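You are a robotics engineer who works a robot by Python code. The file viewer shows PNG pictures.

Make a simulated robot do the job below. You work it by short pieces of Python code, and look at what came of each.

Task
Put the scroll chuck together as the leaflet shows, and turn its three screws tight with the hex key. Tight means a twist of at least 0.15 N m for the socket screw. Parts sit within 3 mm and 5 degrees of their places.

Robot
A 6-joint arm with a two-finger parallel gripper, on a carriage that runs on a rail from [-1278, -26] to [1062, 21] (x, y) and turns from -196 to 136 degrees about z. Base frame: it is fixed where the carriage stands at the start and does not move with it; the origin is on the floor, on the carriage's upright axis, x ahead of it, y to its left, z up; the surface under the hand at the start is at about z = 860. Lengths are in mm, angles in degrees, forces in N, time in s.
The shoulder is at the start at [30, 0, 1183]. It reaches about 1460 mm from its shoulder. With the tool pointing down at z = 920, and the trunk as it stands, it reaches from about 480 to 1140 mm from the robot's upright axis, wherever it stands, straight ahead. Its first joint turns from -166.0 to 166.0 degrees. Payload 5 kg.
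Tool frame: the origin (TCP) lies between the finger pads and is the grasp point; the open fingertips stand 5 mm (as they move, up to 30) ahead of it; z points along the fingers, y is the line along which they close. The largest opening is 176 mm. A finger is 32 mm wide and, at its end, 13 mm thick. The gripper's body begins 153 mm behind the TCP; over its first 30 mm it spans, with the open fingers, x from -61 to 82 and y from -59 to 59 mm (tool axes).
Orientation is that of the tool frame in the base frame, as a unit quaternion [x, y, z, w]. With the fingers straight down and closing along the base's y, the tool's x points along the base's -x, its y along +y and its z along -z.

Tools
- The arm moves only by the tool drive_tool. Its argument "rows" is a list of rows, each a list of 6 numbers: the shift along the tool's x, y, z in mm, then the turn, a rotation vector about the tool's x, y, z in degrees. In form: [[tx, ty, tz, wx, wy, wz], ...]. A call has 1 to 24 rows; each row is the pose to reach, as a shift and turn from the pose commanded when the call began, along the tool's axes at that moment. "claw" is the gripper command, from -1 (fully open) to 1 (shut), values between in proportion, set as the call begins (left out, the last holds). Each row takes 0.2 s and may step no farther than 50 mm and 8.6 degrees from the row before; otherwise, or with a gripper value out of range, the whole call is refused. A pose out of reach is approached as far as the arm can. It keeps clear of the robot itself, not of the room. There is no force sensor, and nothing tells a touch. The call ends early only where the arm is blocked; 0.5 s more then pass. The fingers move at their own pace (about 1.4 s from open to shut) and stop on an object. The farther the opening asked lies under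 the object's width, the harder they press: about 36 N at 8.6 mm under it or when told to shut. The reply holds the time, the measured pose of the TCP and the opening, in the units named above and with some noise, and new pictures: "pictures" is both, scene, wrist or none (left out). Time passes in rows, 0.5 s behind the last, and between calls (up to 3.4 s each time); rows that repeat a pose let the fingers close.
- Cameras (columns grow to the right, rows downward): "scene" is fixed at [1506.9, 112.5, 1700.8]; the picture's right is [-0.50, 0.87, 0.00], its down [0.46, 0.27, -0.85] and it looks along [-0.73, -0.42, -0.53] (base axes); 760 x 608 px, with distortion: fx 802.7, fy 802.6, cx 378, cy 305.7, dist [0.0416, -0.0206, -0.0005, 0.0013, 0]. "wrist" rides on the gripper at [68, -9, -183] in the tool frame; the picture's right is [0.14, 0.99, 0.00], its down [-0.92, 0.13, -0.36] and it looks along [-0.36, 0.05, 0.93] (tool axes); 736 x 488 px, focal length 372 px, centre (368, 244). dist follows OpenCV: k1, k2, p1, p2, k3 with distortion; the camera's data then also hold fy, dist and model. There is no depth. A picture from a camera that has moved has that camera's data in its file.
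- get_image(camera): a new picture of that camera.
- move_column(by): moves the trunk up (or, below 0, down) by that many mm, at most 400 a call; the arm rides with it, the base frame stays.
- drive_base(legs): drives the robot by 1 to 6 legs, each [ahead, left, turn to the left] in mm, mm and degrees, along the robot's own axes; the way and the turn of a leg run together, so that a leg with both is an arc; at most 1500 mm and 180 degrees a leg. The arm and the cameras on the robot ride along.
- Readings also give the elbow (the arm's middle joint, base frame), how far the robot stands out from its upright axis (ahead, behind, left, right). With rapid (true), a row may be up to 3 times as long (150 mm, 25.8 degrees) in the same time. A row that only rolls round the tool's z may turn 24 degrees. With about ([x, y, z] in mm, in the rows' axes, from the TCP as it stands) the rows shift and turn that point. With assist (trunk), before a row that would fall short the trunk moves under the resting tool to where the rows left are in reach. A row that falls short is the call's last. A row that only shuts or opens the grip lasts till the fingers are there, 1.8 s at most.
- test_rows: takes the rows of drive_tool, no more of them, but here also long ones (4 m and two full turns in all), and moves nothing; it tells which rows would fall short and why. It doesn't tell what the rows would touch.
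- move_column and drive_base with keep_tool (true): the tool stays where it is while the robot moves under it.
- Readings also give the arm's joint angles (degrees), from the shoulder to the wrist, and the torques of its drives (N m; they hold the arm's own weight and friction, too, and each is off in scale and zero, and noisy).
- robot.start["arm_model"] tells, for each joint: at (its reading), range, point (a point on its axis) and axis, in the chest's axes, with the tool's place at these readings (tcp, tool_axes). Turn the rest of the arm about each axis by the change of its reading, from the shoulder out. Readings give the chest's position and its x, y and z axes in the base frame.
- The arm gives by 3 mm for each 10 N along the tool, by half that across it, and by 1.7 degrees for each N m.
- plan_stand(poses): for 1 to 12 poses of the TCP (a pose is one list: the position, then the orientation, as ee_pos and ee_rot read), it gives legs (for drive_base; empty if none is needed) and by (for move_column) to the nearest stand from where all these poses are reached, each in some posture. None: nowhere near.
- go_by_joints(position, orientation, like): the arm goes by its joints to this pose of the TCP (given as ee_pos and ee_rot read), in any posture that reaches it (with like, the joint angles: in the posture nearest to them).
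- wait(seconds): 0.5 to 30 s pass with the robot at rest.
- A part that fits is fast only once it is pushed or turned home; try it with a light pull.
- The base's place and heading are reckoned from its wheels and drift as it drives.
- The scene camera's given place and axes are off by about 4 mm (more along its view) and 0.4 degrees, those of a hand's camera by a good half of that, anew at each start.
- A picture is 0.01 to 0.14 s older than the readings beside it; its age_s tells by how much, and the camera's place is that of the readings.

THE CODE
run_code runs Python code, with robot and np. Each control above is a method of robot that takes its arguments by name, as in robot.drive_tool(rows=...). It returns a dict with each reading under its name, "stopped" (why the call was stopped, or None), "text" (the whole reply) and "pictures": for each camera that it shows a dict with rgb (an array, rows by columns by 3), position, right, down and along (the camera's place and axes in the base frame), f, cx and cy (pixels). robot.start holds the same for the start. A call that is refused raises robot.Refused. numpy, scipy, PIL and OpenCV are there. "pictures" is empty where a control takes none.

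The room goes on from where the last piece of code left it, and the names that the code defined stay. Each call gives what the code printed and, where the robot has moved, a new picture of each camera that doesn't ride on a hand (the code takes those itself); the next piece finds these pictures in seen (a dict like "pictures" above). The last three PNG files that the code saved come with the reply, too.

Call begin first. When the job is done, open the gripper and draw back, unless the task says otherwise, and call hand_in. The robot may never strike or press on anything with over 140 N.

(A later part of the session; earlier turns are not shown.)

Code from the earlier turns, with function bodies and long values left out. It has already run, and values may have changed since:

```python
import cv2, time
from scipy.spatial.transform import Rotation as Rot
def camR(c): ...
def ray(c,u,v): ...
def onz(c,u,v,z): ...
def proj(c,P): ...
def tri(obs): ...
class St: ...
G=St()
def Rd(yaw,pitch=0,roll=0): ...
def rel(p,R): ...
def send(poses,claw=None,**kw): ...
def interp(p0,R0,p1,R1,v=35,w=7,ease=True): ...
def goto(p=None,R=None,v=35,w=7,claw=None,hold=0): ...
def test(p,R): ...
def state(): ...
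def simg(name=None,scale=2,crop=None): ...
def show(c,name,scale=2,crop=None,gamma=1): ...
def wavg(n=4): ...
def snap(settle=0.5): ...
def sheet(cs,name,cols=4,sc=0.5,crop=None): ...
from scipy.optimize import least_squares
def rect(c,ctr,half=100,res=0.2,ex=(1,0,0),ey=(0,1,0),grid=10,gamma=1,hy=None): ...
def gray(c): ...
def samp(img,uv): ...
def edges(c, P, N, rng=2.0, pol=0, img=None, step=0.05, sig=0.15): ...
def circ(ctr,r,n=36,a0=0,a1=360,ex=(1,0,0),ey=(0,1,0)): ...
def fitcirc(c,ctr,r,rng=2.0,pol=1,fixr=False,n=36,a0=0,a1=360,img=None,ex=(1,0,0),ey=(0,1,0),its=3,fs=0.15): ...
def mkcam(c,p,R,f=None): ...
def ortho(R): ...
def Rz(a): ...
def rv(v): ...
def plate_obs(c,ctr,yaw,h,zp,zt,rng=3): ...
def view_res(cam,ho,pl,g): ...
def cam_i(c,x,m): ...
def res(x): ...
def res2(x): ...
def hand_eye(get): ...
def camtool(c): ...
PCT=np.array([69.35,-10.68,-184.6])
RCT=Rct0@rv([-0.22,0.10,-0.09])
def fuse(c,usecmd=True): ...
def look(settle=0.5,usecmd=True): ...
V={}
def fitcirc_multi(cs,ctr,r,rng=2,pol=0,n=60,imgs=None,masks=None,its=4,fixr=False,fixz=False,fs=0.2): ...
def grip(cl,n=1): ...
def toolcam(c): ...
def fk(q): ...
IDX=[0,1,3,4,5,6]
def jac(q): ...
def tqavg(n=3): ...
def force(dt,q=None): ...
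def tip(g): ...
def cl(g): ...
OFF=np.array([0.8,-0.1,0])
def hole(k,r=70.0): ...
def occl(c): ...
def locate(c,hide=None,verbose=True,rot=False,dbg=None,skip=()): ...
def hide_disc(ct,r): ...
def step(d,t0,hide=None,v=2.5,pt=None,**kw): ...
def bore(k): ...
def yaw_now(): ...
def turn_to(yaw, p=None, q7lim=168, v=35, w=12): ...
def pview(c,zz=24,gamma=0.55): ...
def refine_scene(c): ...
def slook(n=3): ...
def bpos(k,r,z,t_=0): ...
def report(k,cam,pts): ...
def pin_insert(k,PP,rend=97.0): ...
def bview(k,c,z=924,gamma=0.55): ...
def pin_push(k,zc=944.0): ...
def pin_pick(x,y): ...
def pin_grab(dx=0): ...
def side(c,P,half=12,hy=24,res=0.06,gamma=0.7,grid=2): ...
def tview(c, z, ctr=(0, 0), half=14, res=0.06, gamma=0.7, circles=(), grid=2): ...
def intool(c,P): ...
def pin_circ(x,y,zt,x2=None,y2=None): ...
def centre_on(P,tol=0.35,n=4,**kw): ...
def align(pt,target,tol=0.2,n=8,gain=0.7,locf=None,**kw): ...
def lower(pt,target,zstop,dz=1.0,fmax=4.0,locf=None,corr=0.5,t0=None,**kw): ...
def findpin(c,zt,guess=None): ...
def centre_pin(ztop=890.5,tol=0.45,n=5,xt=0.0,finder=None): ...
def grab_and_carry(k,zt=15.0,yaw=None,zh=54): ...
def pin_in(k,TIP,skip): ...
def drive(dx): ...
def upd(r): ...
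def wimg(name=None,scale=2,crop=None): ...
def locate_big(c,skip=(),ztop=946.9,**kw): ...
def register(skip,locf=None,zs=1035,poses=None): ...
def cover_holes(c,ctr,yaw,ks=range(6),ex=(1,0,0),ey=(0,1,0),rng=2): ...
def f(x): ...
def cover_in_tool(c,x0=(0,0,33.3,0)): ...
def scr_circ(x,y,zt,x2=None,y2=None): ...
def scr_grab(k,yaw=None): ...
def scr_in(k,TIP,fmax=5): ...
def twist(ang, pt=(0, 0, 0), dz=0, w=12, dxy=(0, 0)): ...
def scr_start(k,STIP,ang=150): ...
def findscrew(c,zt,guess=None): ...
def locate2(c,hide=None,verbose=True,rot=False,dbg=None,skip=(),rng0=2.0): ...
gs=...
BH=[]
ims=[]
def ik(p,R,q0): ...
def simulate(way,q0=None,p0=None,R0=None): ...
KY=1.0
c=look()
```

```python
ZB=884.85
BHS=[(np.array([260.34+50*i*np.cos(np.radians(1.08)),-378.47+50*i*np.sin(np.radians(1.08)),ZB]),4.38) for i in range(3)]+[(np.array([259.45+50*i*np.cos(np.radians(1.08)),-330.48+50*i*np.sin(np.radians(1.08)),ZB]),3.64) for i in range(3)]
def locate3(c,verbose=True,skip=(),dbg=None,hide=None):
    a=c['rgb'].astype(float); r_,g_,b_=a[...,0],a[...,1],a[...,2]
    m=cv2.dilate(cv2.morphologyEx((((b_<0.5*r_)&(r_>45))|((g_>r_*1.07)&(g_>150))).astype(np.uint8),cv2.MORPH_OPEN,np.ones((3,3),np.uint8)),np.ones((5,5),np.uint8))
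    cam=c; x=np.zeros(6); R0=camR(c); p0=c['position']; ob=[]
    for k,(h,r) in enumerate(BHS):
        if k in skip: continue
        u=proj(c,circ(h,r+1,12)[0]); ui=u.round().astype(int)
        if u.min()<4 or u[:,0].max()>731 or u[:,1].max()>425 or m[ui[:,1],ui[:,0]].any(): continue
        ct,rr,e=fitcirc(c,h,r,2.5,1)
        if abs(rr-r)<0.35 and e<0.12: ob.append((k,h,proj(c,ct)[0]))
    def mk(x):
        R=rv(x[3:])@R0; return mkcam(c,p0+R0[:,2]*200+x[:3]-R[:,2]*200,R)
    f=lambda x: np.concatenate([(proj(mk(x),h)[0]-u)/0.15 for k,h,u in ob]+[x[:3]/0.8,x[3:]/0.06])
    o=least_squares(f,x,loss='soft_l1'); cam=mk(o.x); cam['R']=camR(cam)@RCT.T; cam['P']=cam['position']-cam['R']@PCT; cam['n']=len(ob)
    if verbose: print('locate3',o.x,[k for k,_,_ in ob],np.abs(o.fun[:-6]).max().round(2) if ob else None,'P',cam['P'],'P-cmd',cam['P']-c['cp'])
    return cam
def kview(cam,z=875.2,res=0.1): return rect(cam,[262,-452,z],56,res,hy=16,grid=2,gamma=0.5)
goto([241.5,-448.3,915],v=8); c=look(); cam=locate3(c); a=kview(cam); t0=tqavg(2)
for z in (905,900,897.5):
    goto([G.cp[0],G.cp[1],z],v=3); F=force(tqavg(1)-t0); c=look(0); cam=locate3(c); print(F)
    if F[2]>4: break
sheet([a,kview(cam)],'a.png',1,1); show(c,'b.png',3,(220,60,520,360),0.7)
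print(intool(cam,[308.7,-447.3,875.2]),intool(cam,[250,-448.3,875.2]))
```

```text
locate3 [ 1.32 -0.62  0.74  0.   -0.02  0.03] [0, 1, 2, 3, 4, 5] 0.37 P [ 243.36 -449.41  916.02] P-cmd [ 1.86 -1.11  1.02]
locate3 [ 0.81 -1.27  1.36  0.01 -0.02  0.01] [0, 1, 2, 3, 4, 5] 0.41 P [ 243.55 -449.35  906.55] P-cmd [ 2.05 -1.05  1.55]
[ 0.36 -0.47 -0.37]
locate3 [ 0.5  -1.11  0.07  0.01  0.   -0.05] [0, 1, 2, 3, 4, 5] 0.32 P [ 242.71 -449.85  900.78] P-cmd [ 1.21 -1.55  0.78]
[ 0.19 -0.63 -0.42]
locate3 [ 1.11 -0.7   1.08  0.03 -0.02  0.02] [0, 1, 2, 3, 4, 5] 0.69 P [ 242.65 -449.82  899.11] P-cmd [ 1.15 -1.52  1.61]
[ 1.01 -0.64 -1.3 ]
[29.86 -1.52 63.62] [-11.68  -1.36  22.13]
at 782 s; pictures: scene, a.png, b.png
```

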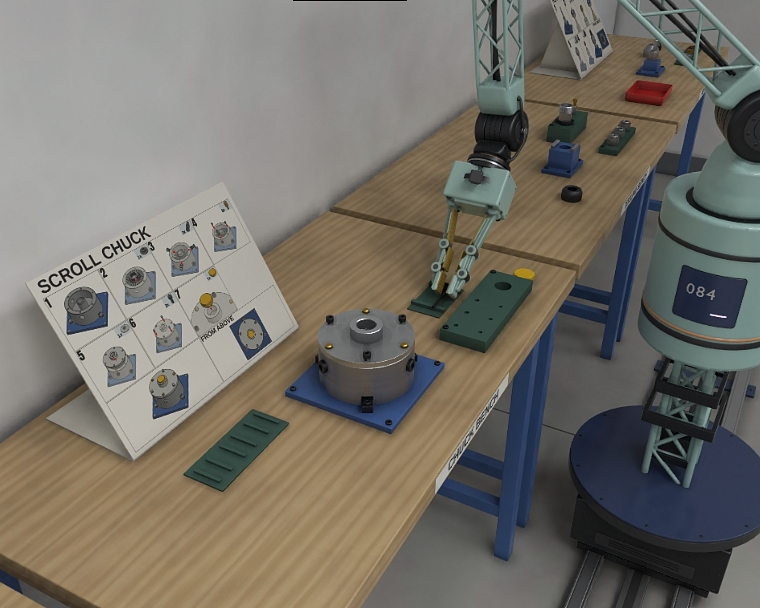

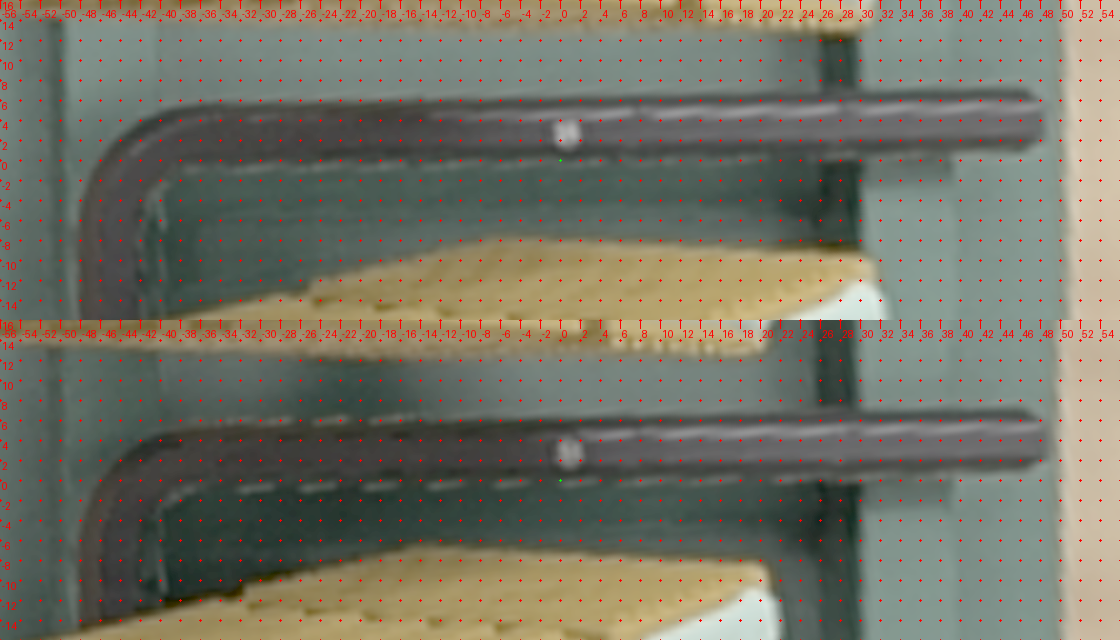

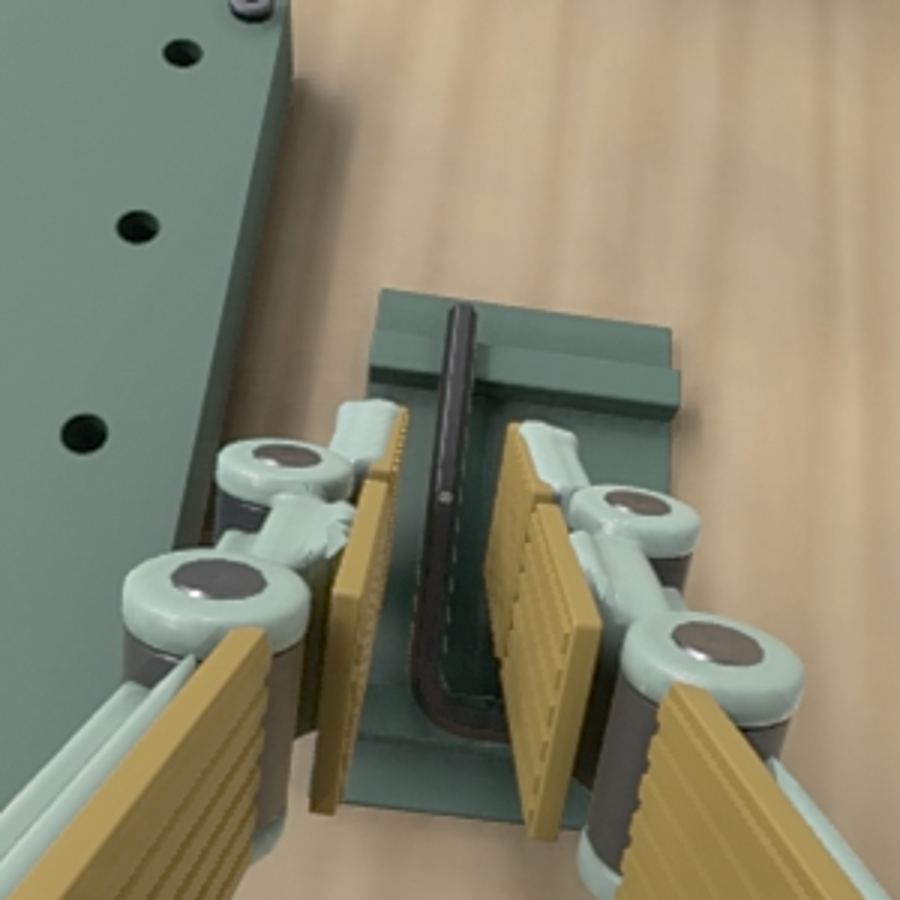

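```python
goto(G.cp+[0,0.6,-2.2],v=2); F=force(tqavg(1)-t0); c=look(0); cam0=locate3(c); print(F)
KG=dict(P=cam0['P'].copy(),R=cam0['R'].copy(),cp=G.cp.copy(),cR=G.cR.copy())
grip(cl(11),2); grip(1,3); c1=look(); cam1=locate3(c1); print('gap',G.gap)
goto(G.cp+[0,0,12],v=3); c2=look(); print('gap',G.gap)
def asif(c): return mkcam(c,cam0['position'],camR(cam0))
sheet([kview(cam0),kview(asif(c1)),kview(asif(c2))],'a.png',1,1); show(c2,'b.png',3,(220,60,520,360),0.7)
```

```text
locate3 [ 0.74 -0.75  0.3   0.   -0.02  0.01] [0, 1, 2, 3, 4, 5] 0.2 P [ 242.95 -448.36  896.52] P-cmd [ 1.45 -0.66  1.22]
[ 1.53 -0.61 -1.75]
locate3 [ 0.74 -0.77  0.14  0.01 -0.    0.  ] [0, 1, 2, 3, 4, 5] 0.4 P [ 242.92 -448.32  896.07] P-cmd [ 1.42 -0.62  0.77]
gap 7.4
gap 7.4
at 787 s; pictures: scene, a.png, b.png
```

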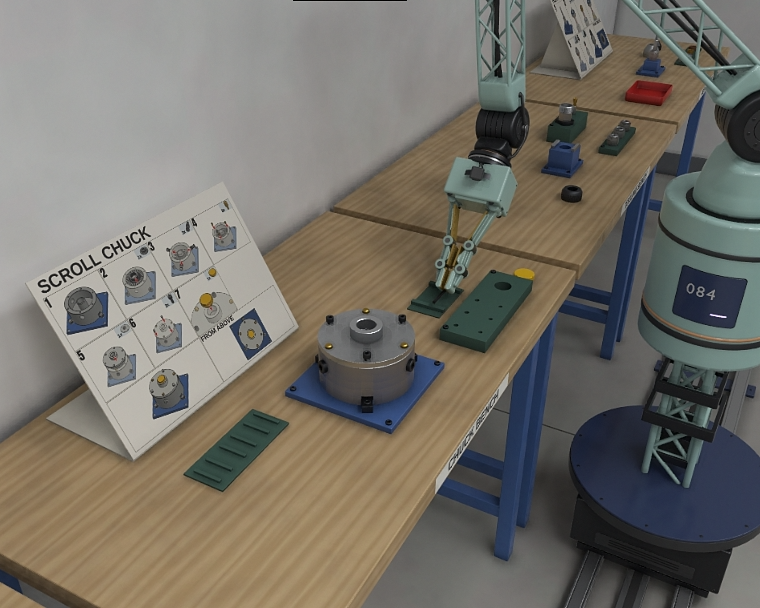

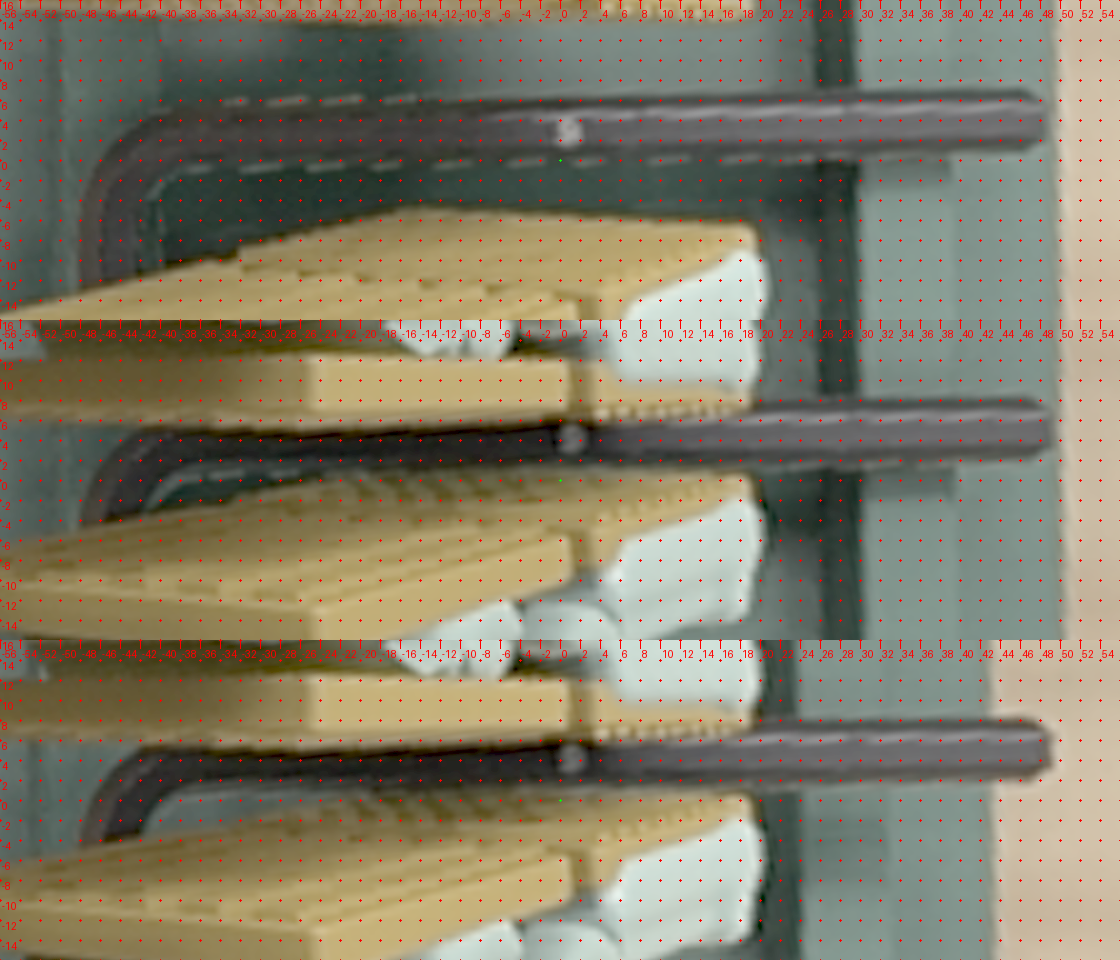

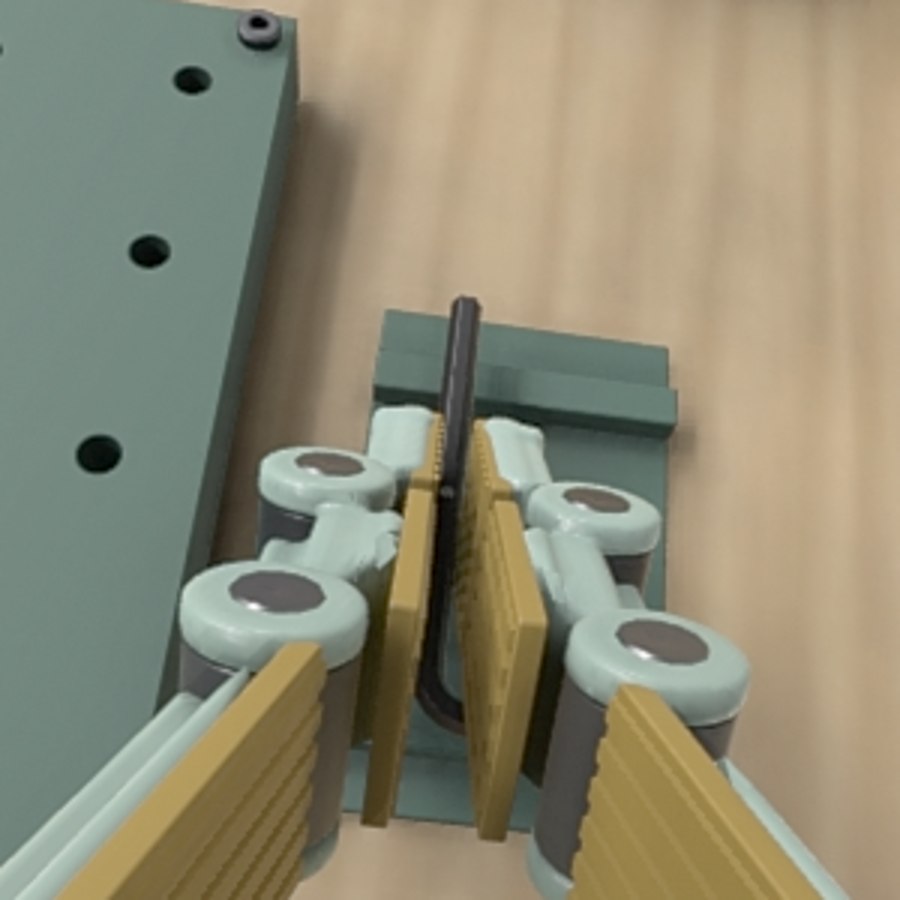

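```python
KT=intool(cam0,[309.1,-446.8,874.8]); KD=cam0['R'].T@np.array([np.cos(np.radians(1.3)),np.sin(np.radians(1.3)),0]); print(KT,KD)
goto([242,-448,990],v=12)
goto([260,-420,995],Rd(KY+30,45)@Rz(-60),w=5); goto([280,-400,995],Rd(KY+55,45)@Rz(-120),w=5); state()
RU=Rd(70,45)@Rz(-180); d=RU@KD; ax=np.cross(d,[0,0,-1]); RU=Rot.from_rotvec(ax).as_matrix()@RU; print(d,RU@KD)
H=BHS[4][0]
goto(H+[0,0,30]-RU@KT,RU,w=5,v=15); state(); goto(H+[0,0,7]-RU@KT-OFF,v=6)
c=look(); cam=locate3(c,skip=(4,)); print(cam['P']+cam['R']@KT-H); show(c,'b.png',2,None,0.7)
s_=slook(); sheet([side(cam,H+[0,0,8],12,16,0.05,grid=1,gamma=0.5),side(s_,H+[0,0,8],12,16,0.05,grid=1,gamma=0.5)],'a.png',2,1)
```

```text
[31.45 -0.51 62.13] [ 0.71 -0.01  0.71]
p [ 281.5  -398.66  995.54] dp [1.5  1.34 0.54] dR [ 0.05  0.34 -0.03] gap 7.4 q [ 61.6  40.2   0.  117.7  47.4  58.  -96.5] tq [  0.52 -69.26   1.4   -9.95   0.39   1.47  -0.11] t 796.9
[ 0.01 -0.   -1.  ] [ 0. -0. -1.]
p [ 302.05 -349.38  981.54] dp [0.02 0.58 0.53] dR [-0.05  0.36 -0.09] gap 7.4 q [  55.3   42.1    0.   115.4   41.1   60.3 -158.1] tq [  0.8  -70.17   1.14 -10.17   0.26   1.54  -0.11] t 800.4
locate3 [ 0.72 -0.48  0.15  0.   -0.02  0.01] [0, 1, 2, 3, 5] 0.29 P [ 302.49 -350.77  957.67] P-cmd [ 1.26 -0.91 -0.34]
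[ 0.25 -0.88  6.62]
at 802 s; pictures: scene, b.png, a.png
```

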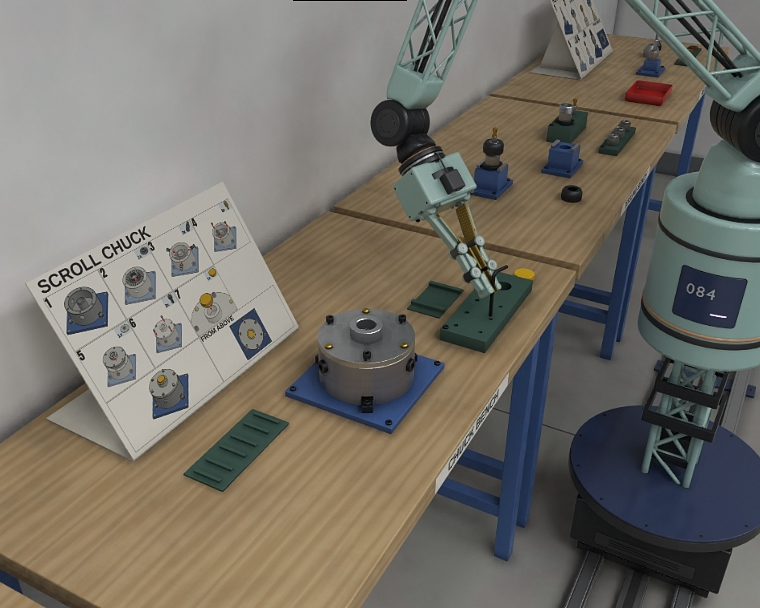

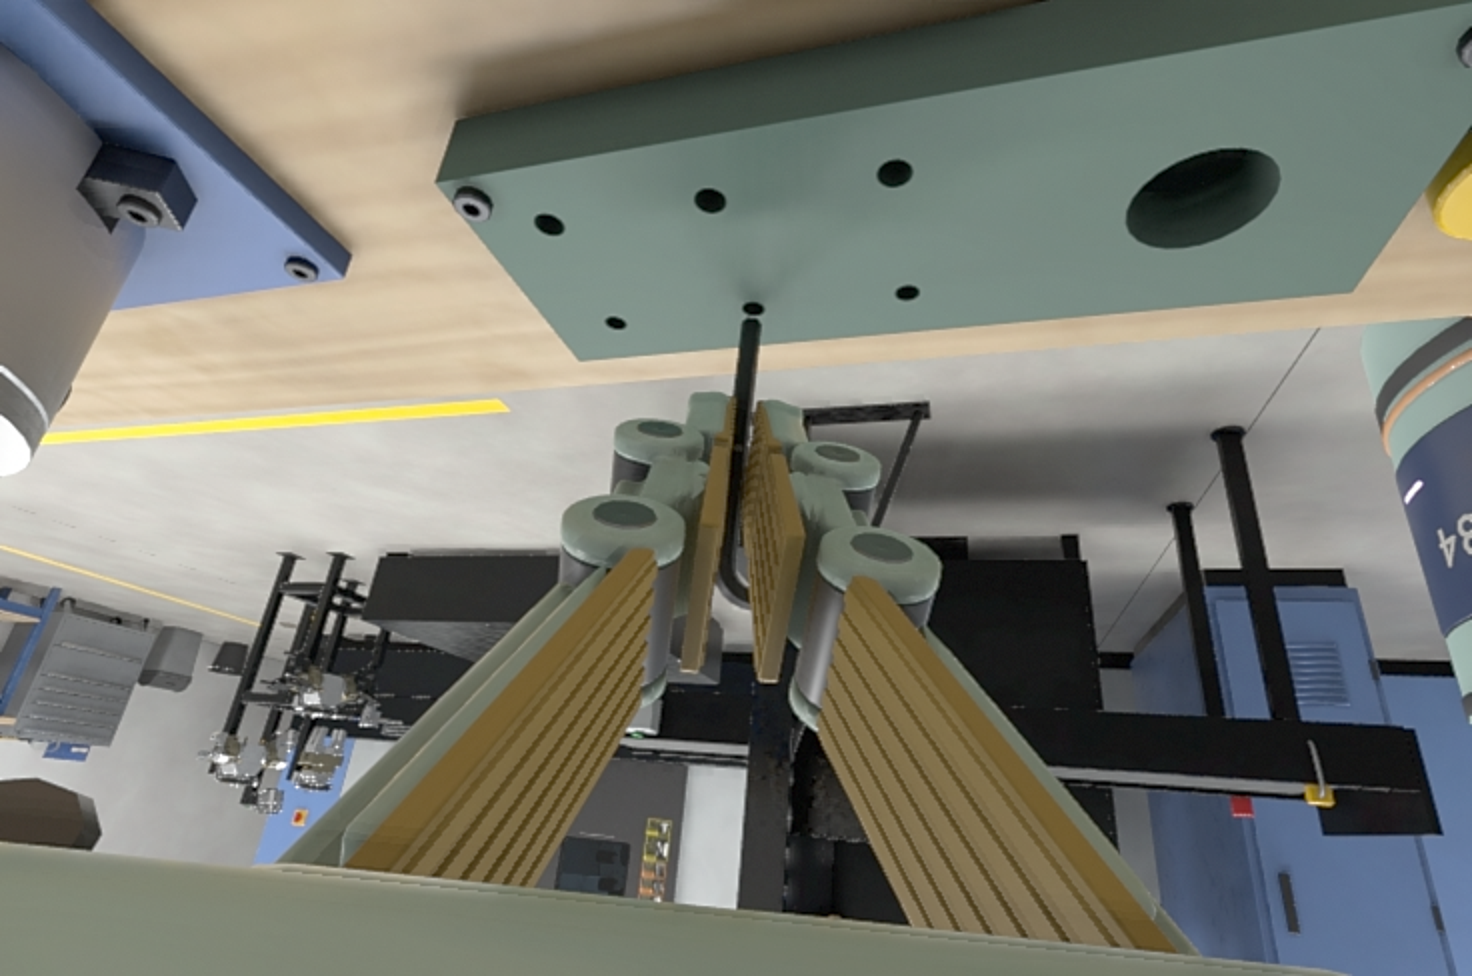

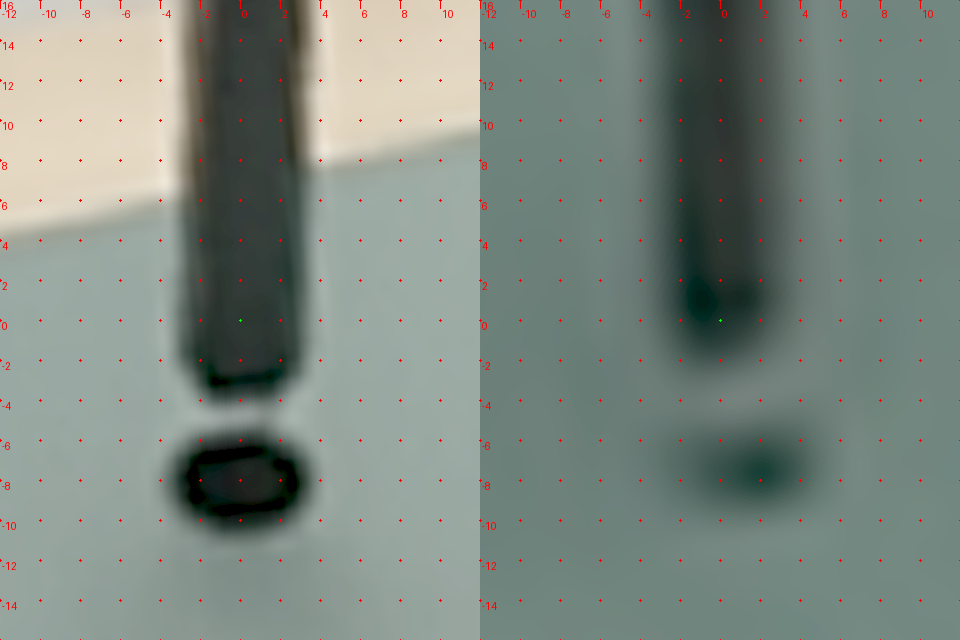

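```python
goto(G.cp+[-0.2,0.7,-4.8],v=2)
kw=dict(locf=locate3,skip=(4,))
align(KT,H,tol=0.4,gain=0.5,**kw)
e,F=lower(KT,H,-3,corr=0.3,fmax=2.5,**kw)
sheet([side(G.cam,H+[0,0,8],12,16,0.05,grid=1,gamma=0.5)],'a.png',1,1)
```

```text
align e [ 0.47 -0.61  1.97]
 align e [-0.11  0.5   2.83]
 align e [-0.13  0.5   2.88]
 align e [-0.96  0.02  1.78]
 align e [ 0.39 -0.39  1.63]
 align e [ 0.38 -0.38  1.62]
 align e [ 0.38 -0.39  1.61]
 align e [ 0.37 -0.41  1.62]
 e [-0.05  0.57  1.55] P-cmd [ 1.56 -0.7   0.39] F [-0.3  -0.35  0.5 ] gap 7.4
 e [ 0.47 -0.29 -0.51] P-cmd [ 2.12 -1.42 -0.67] F [-0.14 -0.2   0.16] gap 7.4
 e [ 0.52 -0.23 -1.65] P-cmd [ 2.24 -1.39 -0.8 ] F [-0.13 -0.04 -0.32] gap 7.4
 e [ 0.08  0.5  -2.78] P-cmd [ 2.02 -0.76 -0.94] F [-0.09 -0.33  0.08] gap 7.4
 e [ 0.02  0.5  -2.65] P-cmd [ 1.98 -0.59  0.2 ] F [-0.09 -0.49  0.28] gap 7.4
 e [ 0.07  0.48 -3.71] P-cmd [ 1.97 -0.45  0.14] F [-0.15 -0.57  0.01] gap 7.4
at 817 s; pictures: scene, a.png
```

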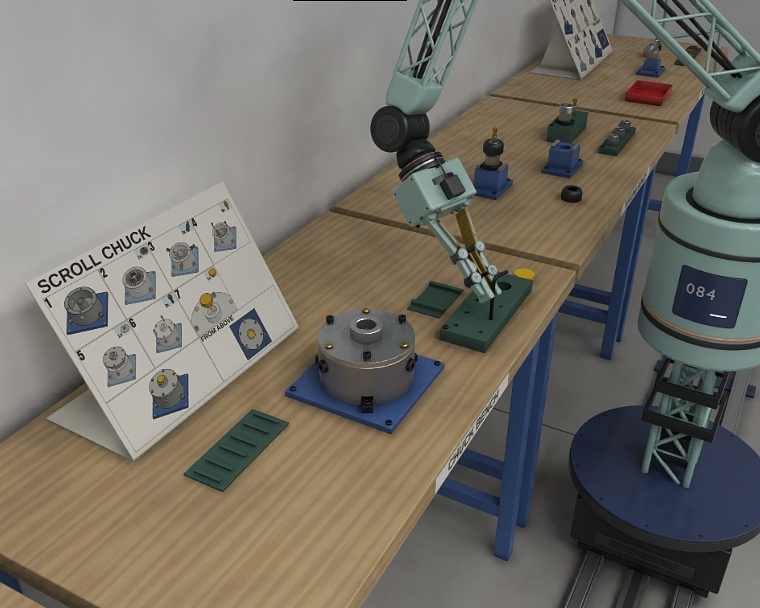

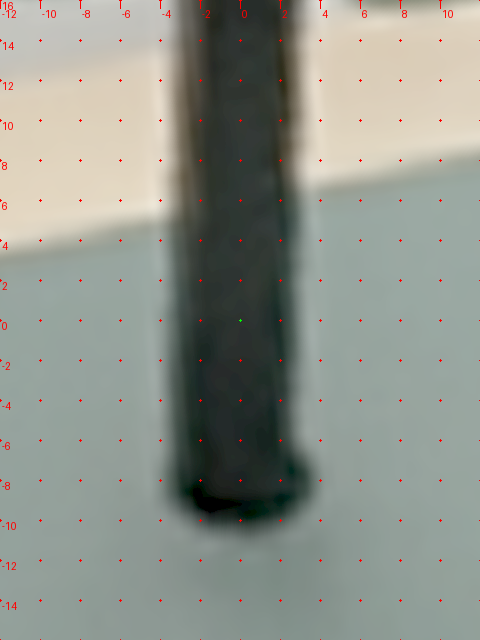

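```python
e,F=lower(KT,H,-25,dz=lambda z:2.0 if z>-11 else 1.2,corr=0.2,fmax=2.5,t0=G.t0,**kw)
print(G.cam['P'],G.cp)
```

```text
e [-0.12  0.13 -4.77] P-cmd [ 1.52 -0.82  1.  ] F [ 0.33  0.04 -0.23] gap 7.4
 e [-0.09  0.25 -7.49] P-cmd [ 1.64 -0.77  0.27] F [ 0.06 -0.04 -0.23] gap 7.4
 e [-0.18  0.23 -8.5 ] P-cmd [ 1.15 -0.83  1.19] F [2.01 0.72 0.1 ] gap 7.4
 e [ -0.15   0.19 -11.35] P-cmd [ 1.43 -0.59  0.45] F [ 0.41  0.05 -0.58] gap 7.4
 e [ -0.16   0.17 -12.4 ] P-cmd [ 1.45 -0.55  0.61] F [ 0.26  0.31 -0.73] gap 7.4
 e [  0.45  -0.18 -13.46] P-cmd [ 1.97 -1.09  0.67] F [ 0.42  1.22 -0.85] gap 7.4
 e [  0.78  -0.23 -15.55] P-cmd [ 2.48 -1.33 -0.25] F [-0.9   2.32 -0.11] gap 7.4
 e [  0.26  -0.26 -16.78] P-cmd [ 2.   -1.27 -0.25] F [ 0.92  2.35 -0.4 ] gap 7.4
 e [  0.25  -0.23 -18.01] P-cmd [ 2.11 -1.19 -0.24] F [ 0.36  0.85 -0.78] gap 7.4
 e [ -0.11   0.47 -18.02] P-cmd [ 1.75 -0.53  0.94] F [ 0.09 -1.14  1.  ] gap 7.4
 e [ -0.05   0.47 -20.18] P-cmd [ 1.79 -0.36 -0.  ] F [ 0.66  0.13 -0.65] gap 7.4
 e [ -0.08   0.41 -20.64] P-cmd [ 1.63 -0.51  0.67] F [ 0.48 -0.1   4.06] gap 7.4
[ 301.84 -349.78  930.28] [ 300.21 -349.27  929.61]
at 829 s; pictures: scene
```

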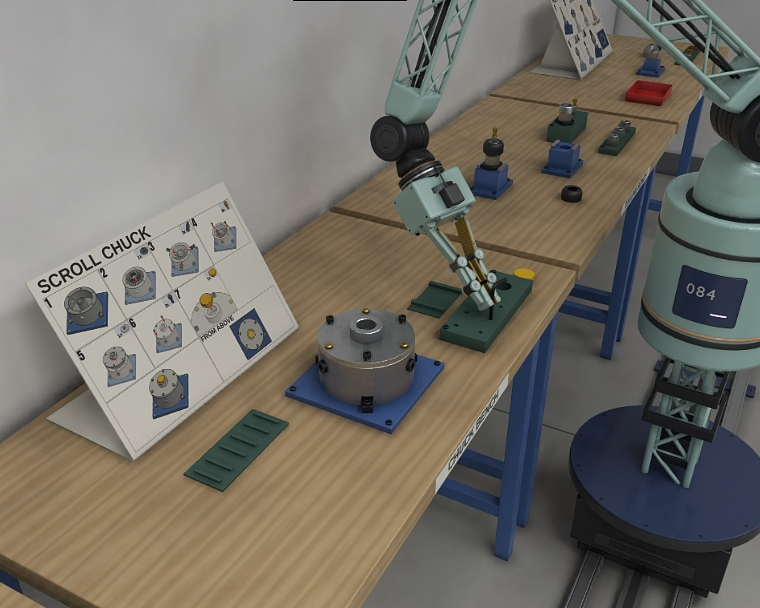

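```python
KH=dict(P=G.cam['P'].copy(),R=G.cam['R'].copy(),cp=G.cp.copy()+[0,0,0.6],cR=G.cR.copy(),cam=G.cam)
goto(G.cp+[0,0,0.6]); grip(cl(14),2); grip(cl(26),3); c=look(); cam=locate3(c,skip=(4,))
goto(G.cp-G.cR[:,2]*45,v=6); grip(cl(100)); c=look(); V['ks1']=locate3(c,skip=(4,))
s_=slook()
sheet([side(x,H+[0,0,35],40,50,0.12,grid=2.5,gamma=0.6) for x in (V['ks1'],s_)],'a.png',2,1); show(c,'b.png',2,None,0.7)
```

```text
locate3 [ 0.53 -0.4   0.05 -0.01  0.01 -0.03] [0, 1, 2, 3, 5] 0.53 P [ 301.91 -349.83  930.41] P-cmd [ 1.7  -0.55  0.2 ]
locate3 [ 0.22 -0.17 -0.32  0.   -0.02  0.03] [0, 1, 2, 3, 5] 0.39 P [ 290.74 -380.21  961.87] P-cmd [ 1.17 -0.94 -0.14]
at 835 s; pictures: scene, a.png, b.png
```

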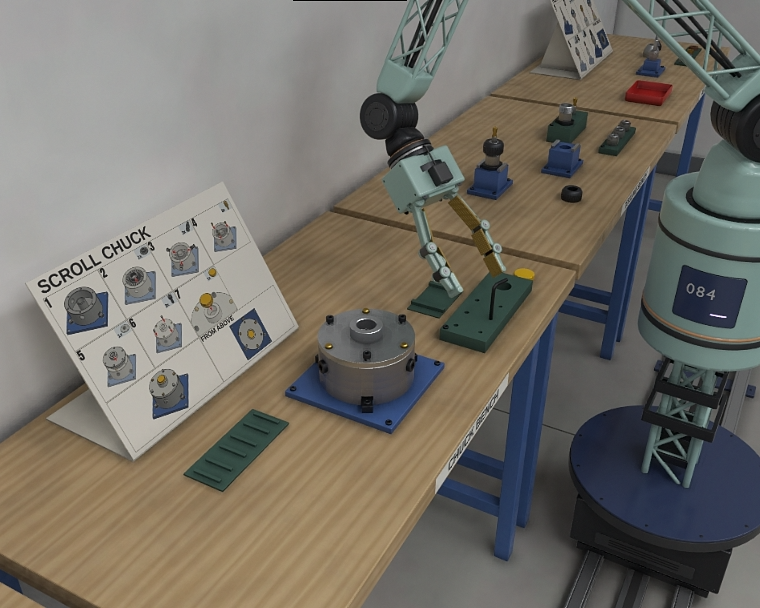

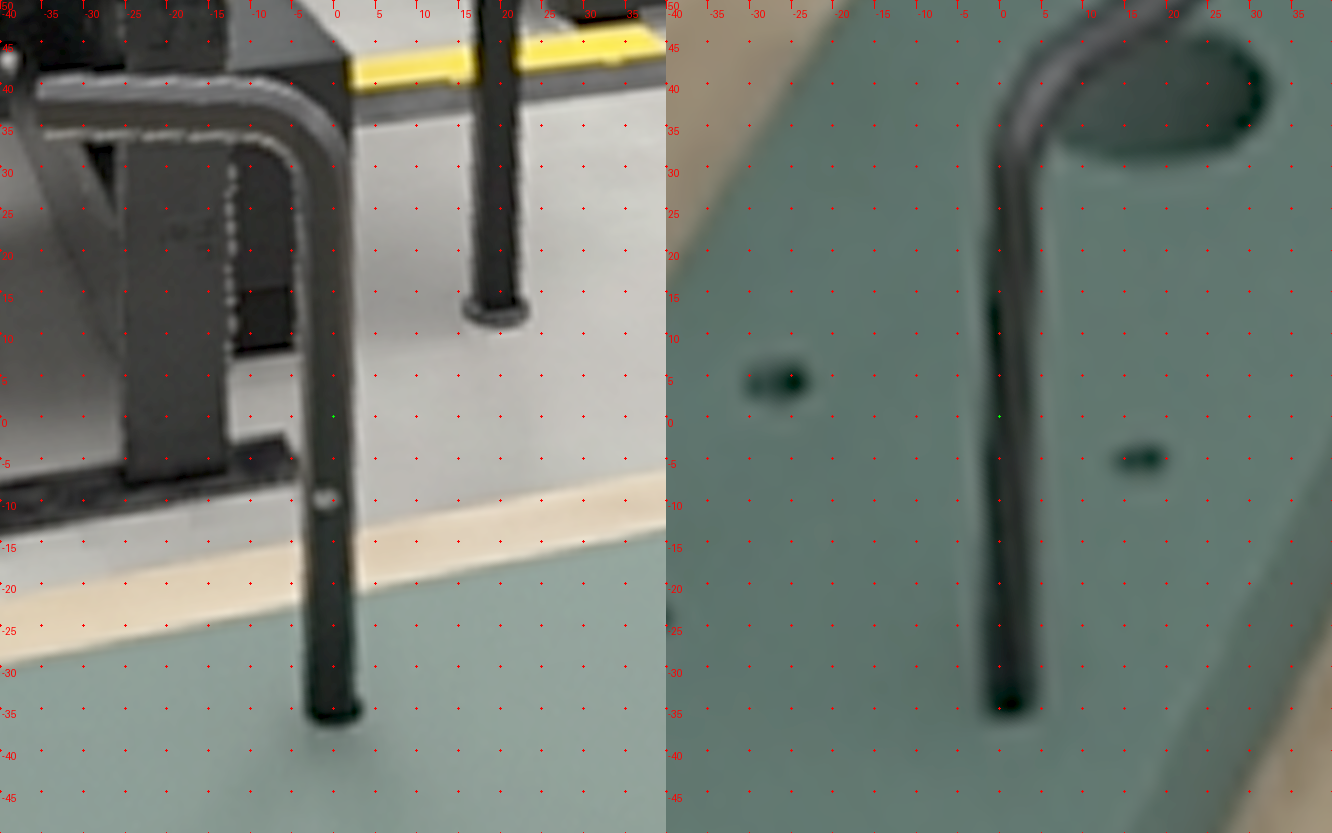

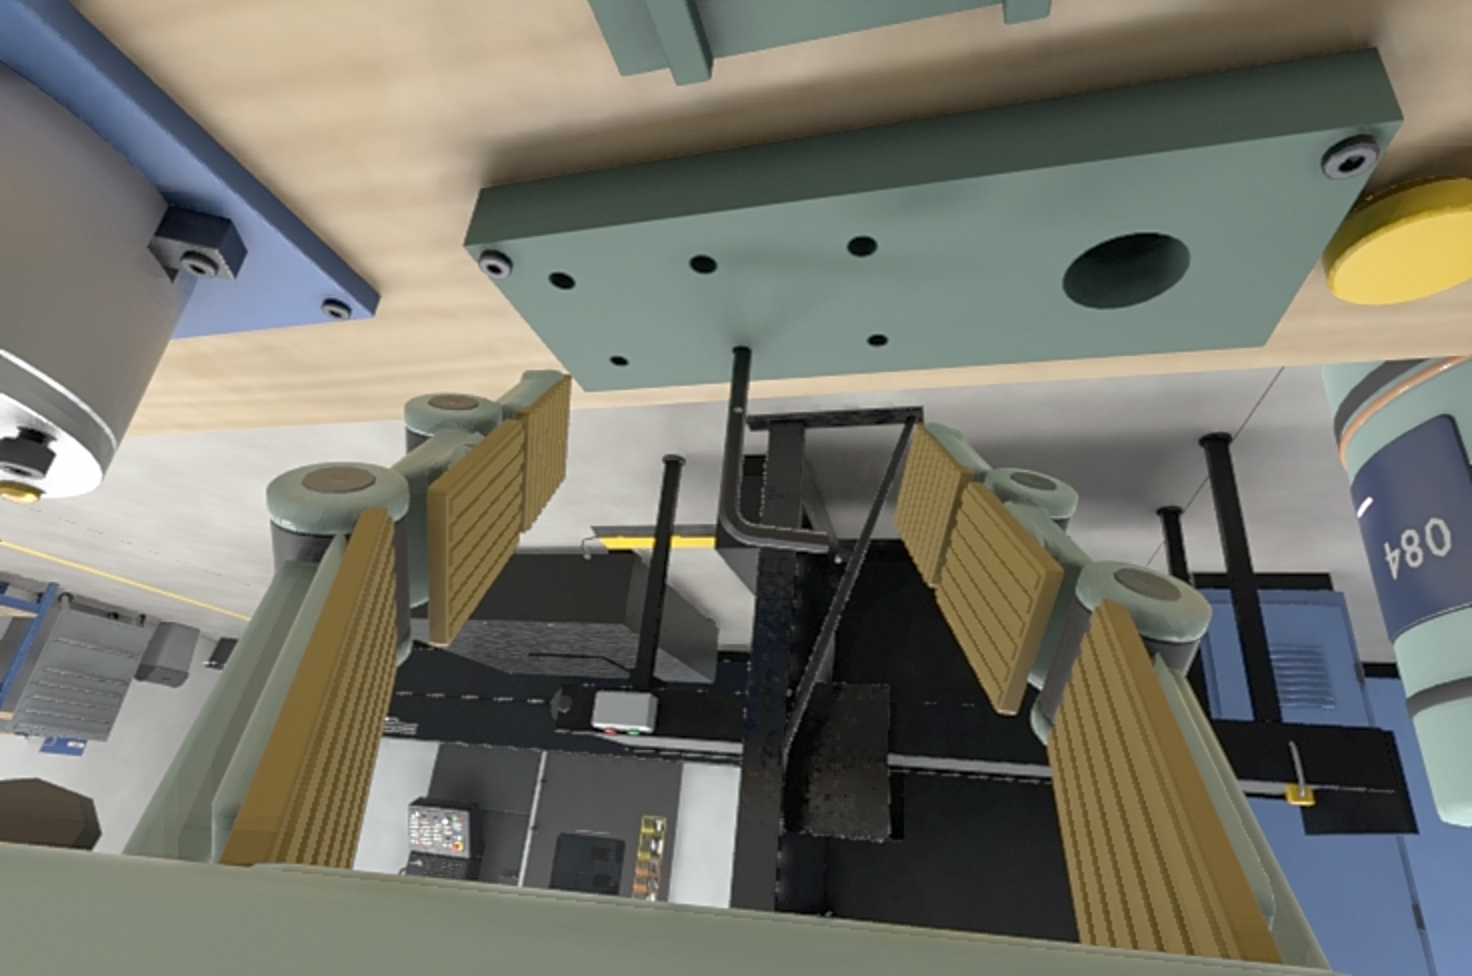

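```python
goto([290,-385,1030],v=12); goto([300,-360,1040],Rd(250,0),w=4,claw=cl(40)); turn_to(110,[309,-330,1040]); turn_to(-20,[309,-330,1040]); state()
goto(np.array([H[0]-0.9,H[1]+0.4,1000])-OFF,Rd(-20,0.6),v=10); c=look(); cam=locate3(c,skip=(4,))
ex=np.array([np.cos(np.radians(-20)),np.sin(np.radians(-20)),0]); ey=np.array([-ex[1],ex[0],0])
def topview(cam,z=956.3): return rect(cam,np.array([H[0],H[1],z])-5*ex,36,0.07,ex=ex,ey=ey,hy=12,grid=2,gamma=0.5)
sheet([topview(cam)],'a.png',1,1); show(c,'b.png',3,(220,60,520,360),0.7)
```

```text
p [ 308.57 -330.89 1040.04] dp [-0.43 -0.89  0.04] dR [-0.11  0.02 -0.21] gap 39.7 q [ 34.3  24.    0.  126.2  -0.2  29.8 166. ] tq [  0.72 -53.77   1.26 -14.2   -0.32  -0.05  -0.16] t 847.4
locate3 [-0.14 -0.47  0.48 -0.    0.01 -0.  ] [1, 2, 3, 5] 0.85 P [ 308.74 -329.18  999.63] P-cmd [ 1.   -0.15 -0.37]
at 850 s; pictures: scene, a.png, b.png
```

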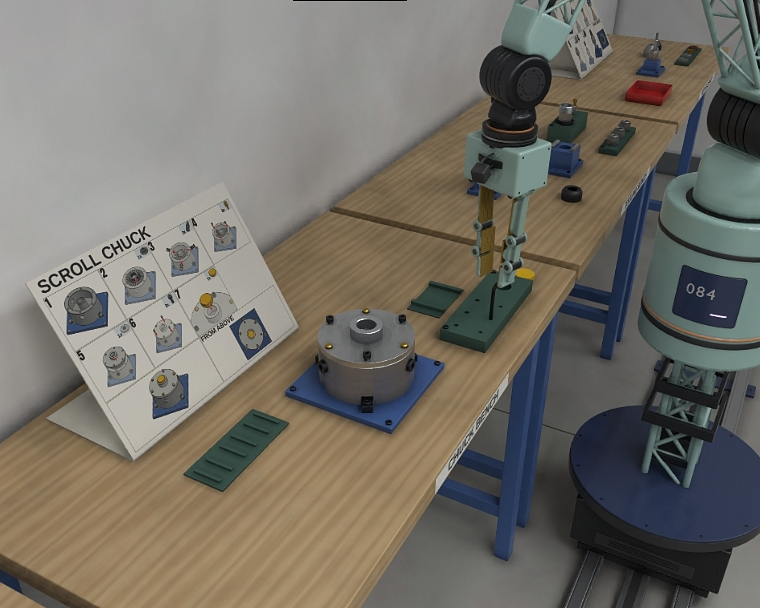

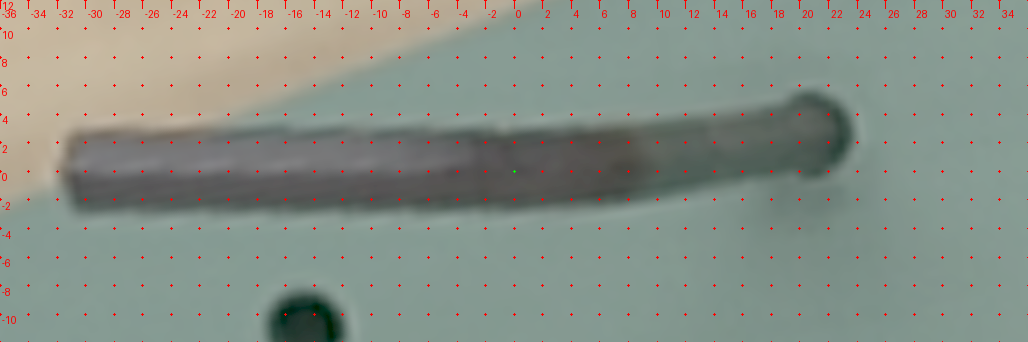

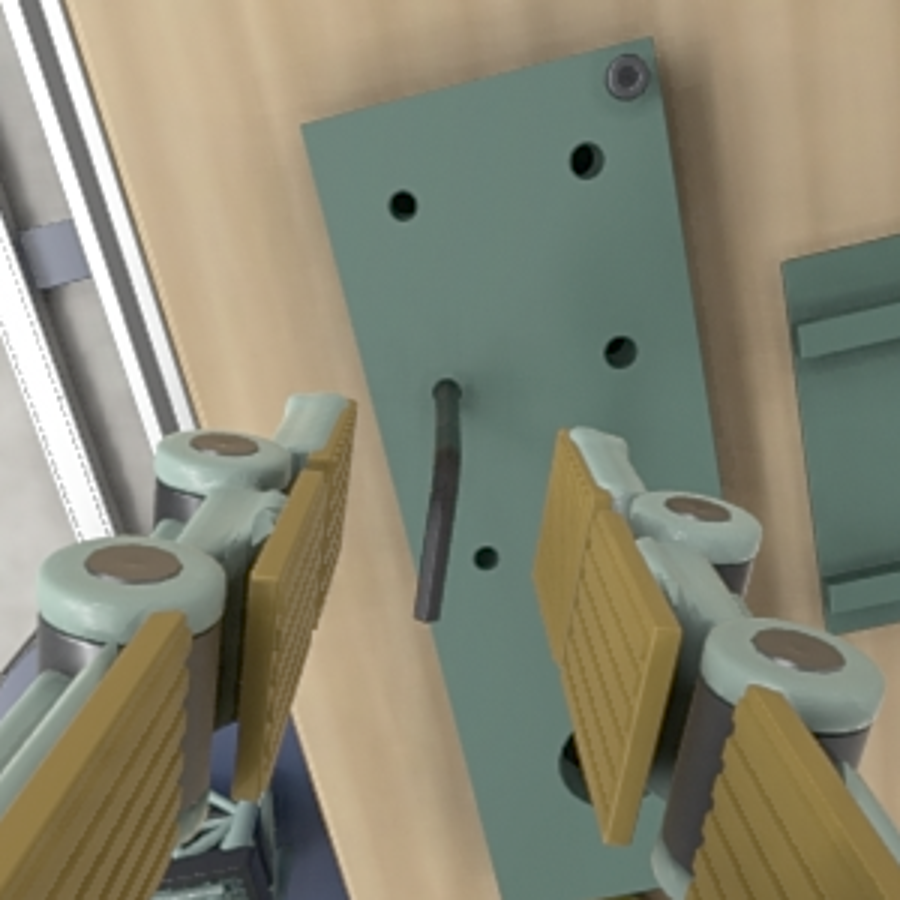

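```python
grip(cl(20),2)
KTOP=np.array([H[0],H[1],956.3])-1.1*ex+0.1*ey
goto(KTOP+[0,0,9]-OFF,v=6)
for i in range(4):
    c=look(); cam=locate3(c,skip=(4,)); p=intool(cam,KTOP); print(p)
    if abs(p[1])<0.4 and abs(p[0])<0.7: break
    if i<3: goto(G.cp+G.cR@np.array([p[0],p[1],0])*0.6,v=2)
a=topview(cam); camk=cam
KV=dict(P=cam['P'].copy(),R=cam['R'].copy(),cp=G.cp.copy(),cR=G.cR.copy())
t0=tqavg(2); grip(cl(10),2); grip(1,3); c=look(usecmd=False); cam=locate3(c,skip=(4,)); print(G.gap,force(tqavg(2)-t0)); b=topview(cam)
for i in range(4):
    goto(G.cp+[0,0,7],v=2.5); print(force(tqavg(1)-t0),G.gap)
c=look(); cam=locate3(c,skip=(4,))
sheet([a,b,topview(mkcam(c,camk['position'],camR(camk)))],'a.png',1,1); show(c,'b.png',4,(270,130,470,330),0.7)
```

```text
locate3 [ 0.03  0.14  0.04 -0.    0.   -0.02] [1, 2, 5] 0.78 P [ 307.79 -330.03  965.52] P-cmd [ 0.15 -1.07  0.22]
[ 0.18 -1.14  9.22]
locate3 [ 0.32 -1.14 -0.03 -0.01 -0.   -0.03] [1, 2, 5] 0.94 P [ 309.   -329.44  965.59] P-cmd [ 1.02 -1.07  0.29]
[-0.75 -0.16  9.28]
locate3 [ 0.41 -1.25 -0.08 -0.01 -0.   -0.03] [1, 2, 5] 0.91 P [ 308.97 -329.5   965.54] P-cmd [ 1.39 -1.38  0.24]
[-0.75 -0.22  9.23]
locate3 [ 0.39 -0.8   0.2  -0.01 -0.   -0.01] [1, 2, 5] 0.45 P [ 307.71 -329.17  965.47] P-cmd [ 0.5  -1.33  0.18]
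[ 0.57 -0.34  9.18]
locate3 [ 0.76 -0.59  0.48 -0.01  0.01  0.  ] [0, 1, 2, 5] 0.6 P [ 307.73 -329.17  965.65] P-cmd [ 0.51 -1.33  0.36]
6.0 [-0.01 -0.24 -0.16]
[-1.79 -0.8  -0.62] 6.0
[-1.18 -0.51 -0.51] 6.0
[-0.11 -0.06  0.24] 6.0
[-0.43 -0.1   0.48] 6.0
locate3 [ 0.53 -1.09  0.5  -0.01  0.    0.02] [0, 1, 2, 5] 1.72 P [ 309.   -328.92  994.88] P-cmd [ 1.79 -1.08  1.58]
at 867 s; pictures: scene, a.png, b.png
```

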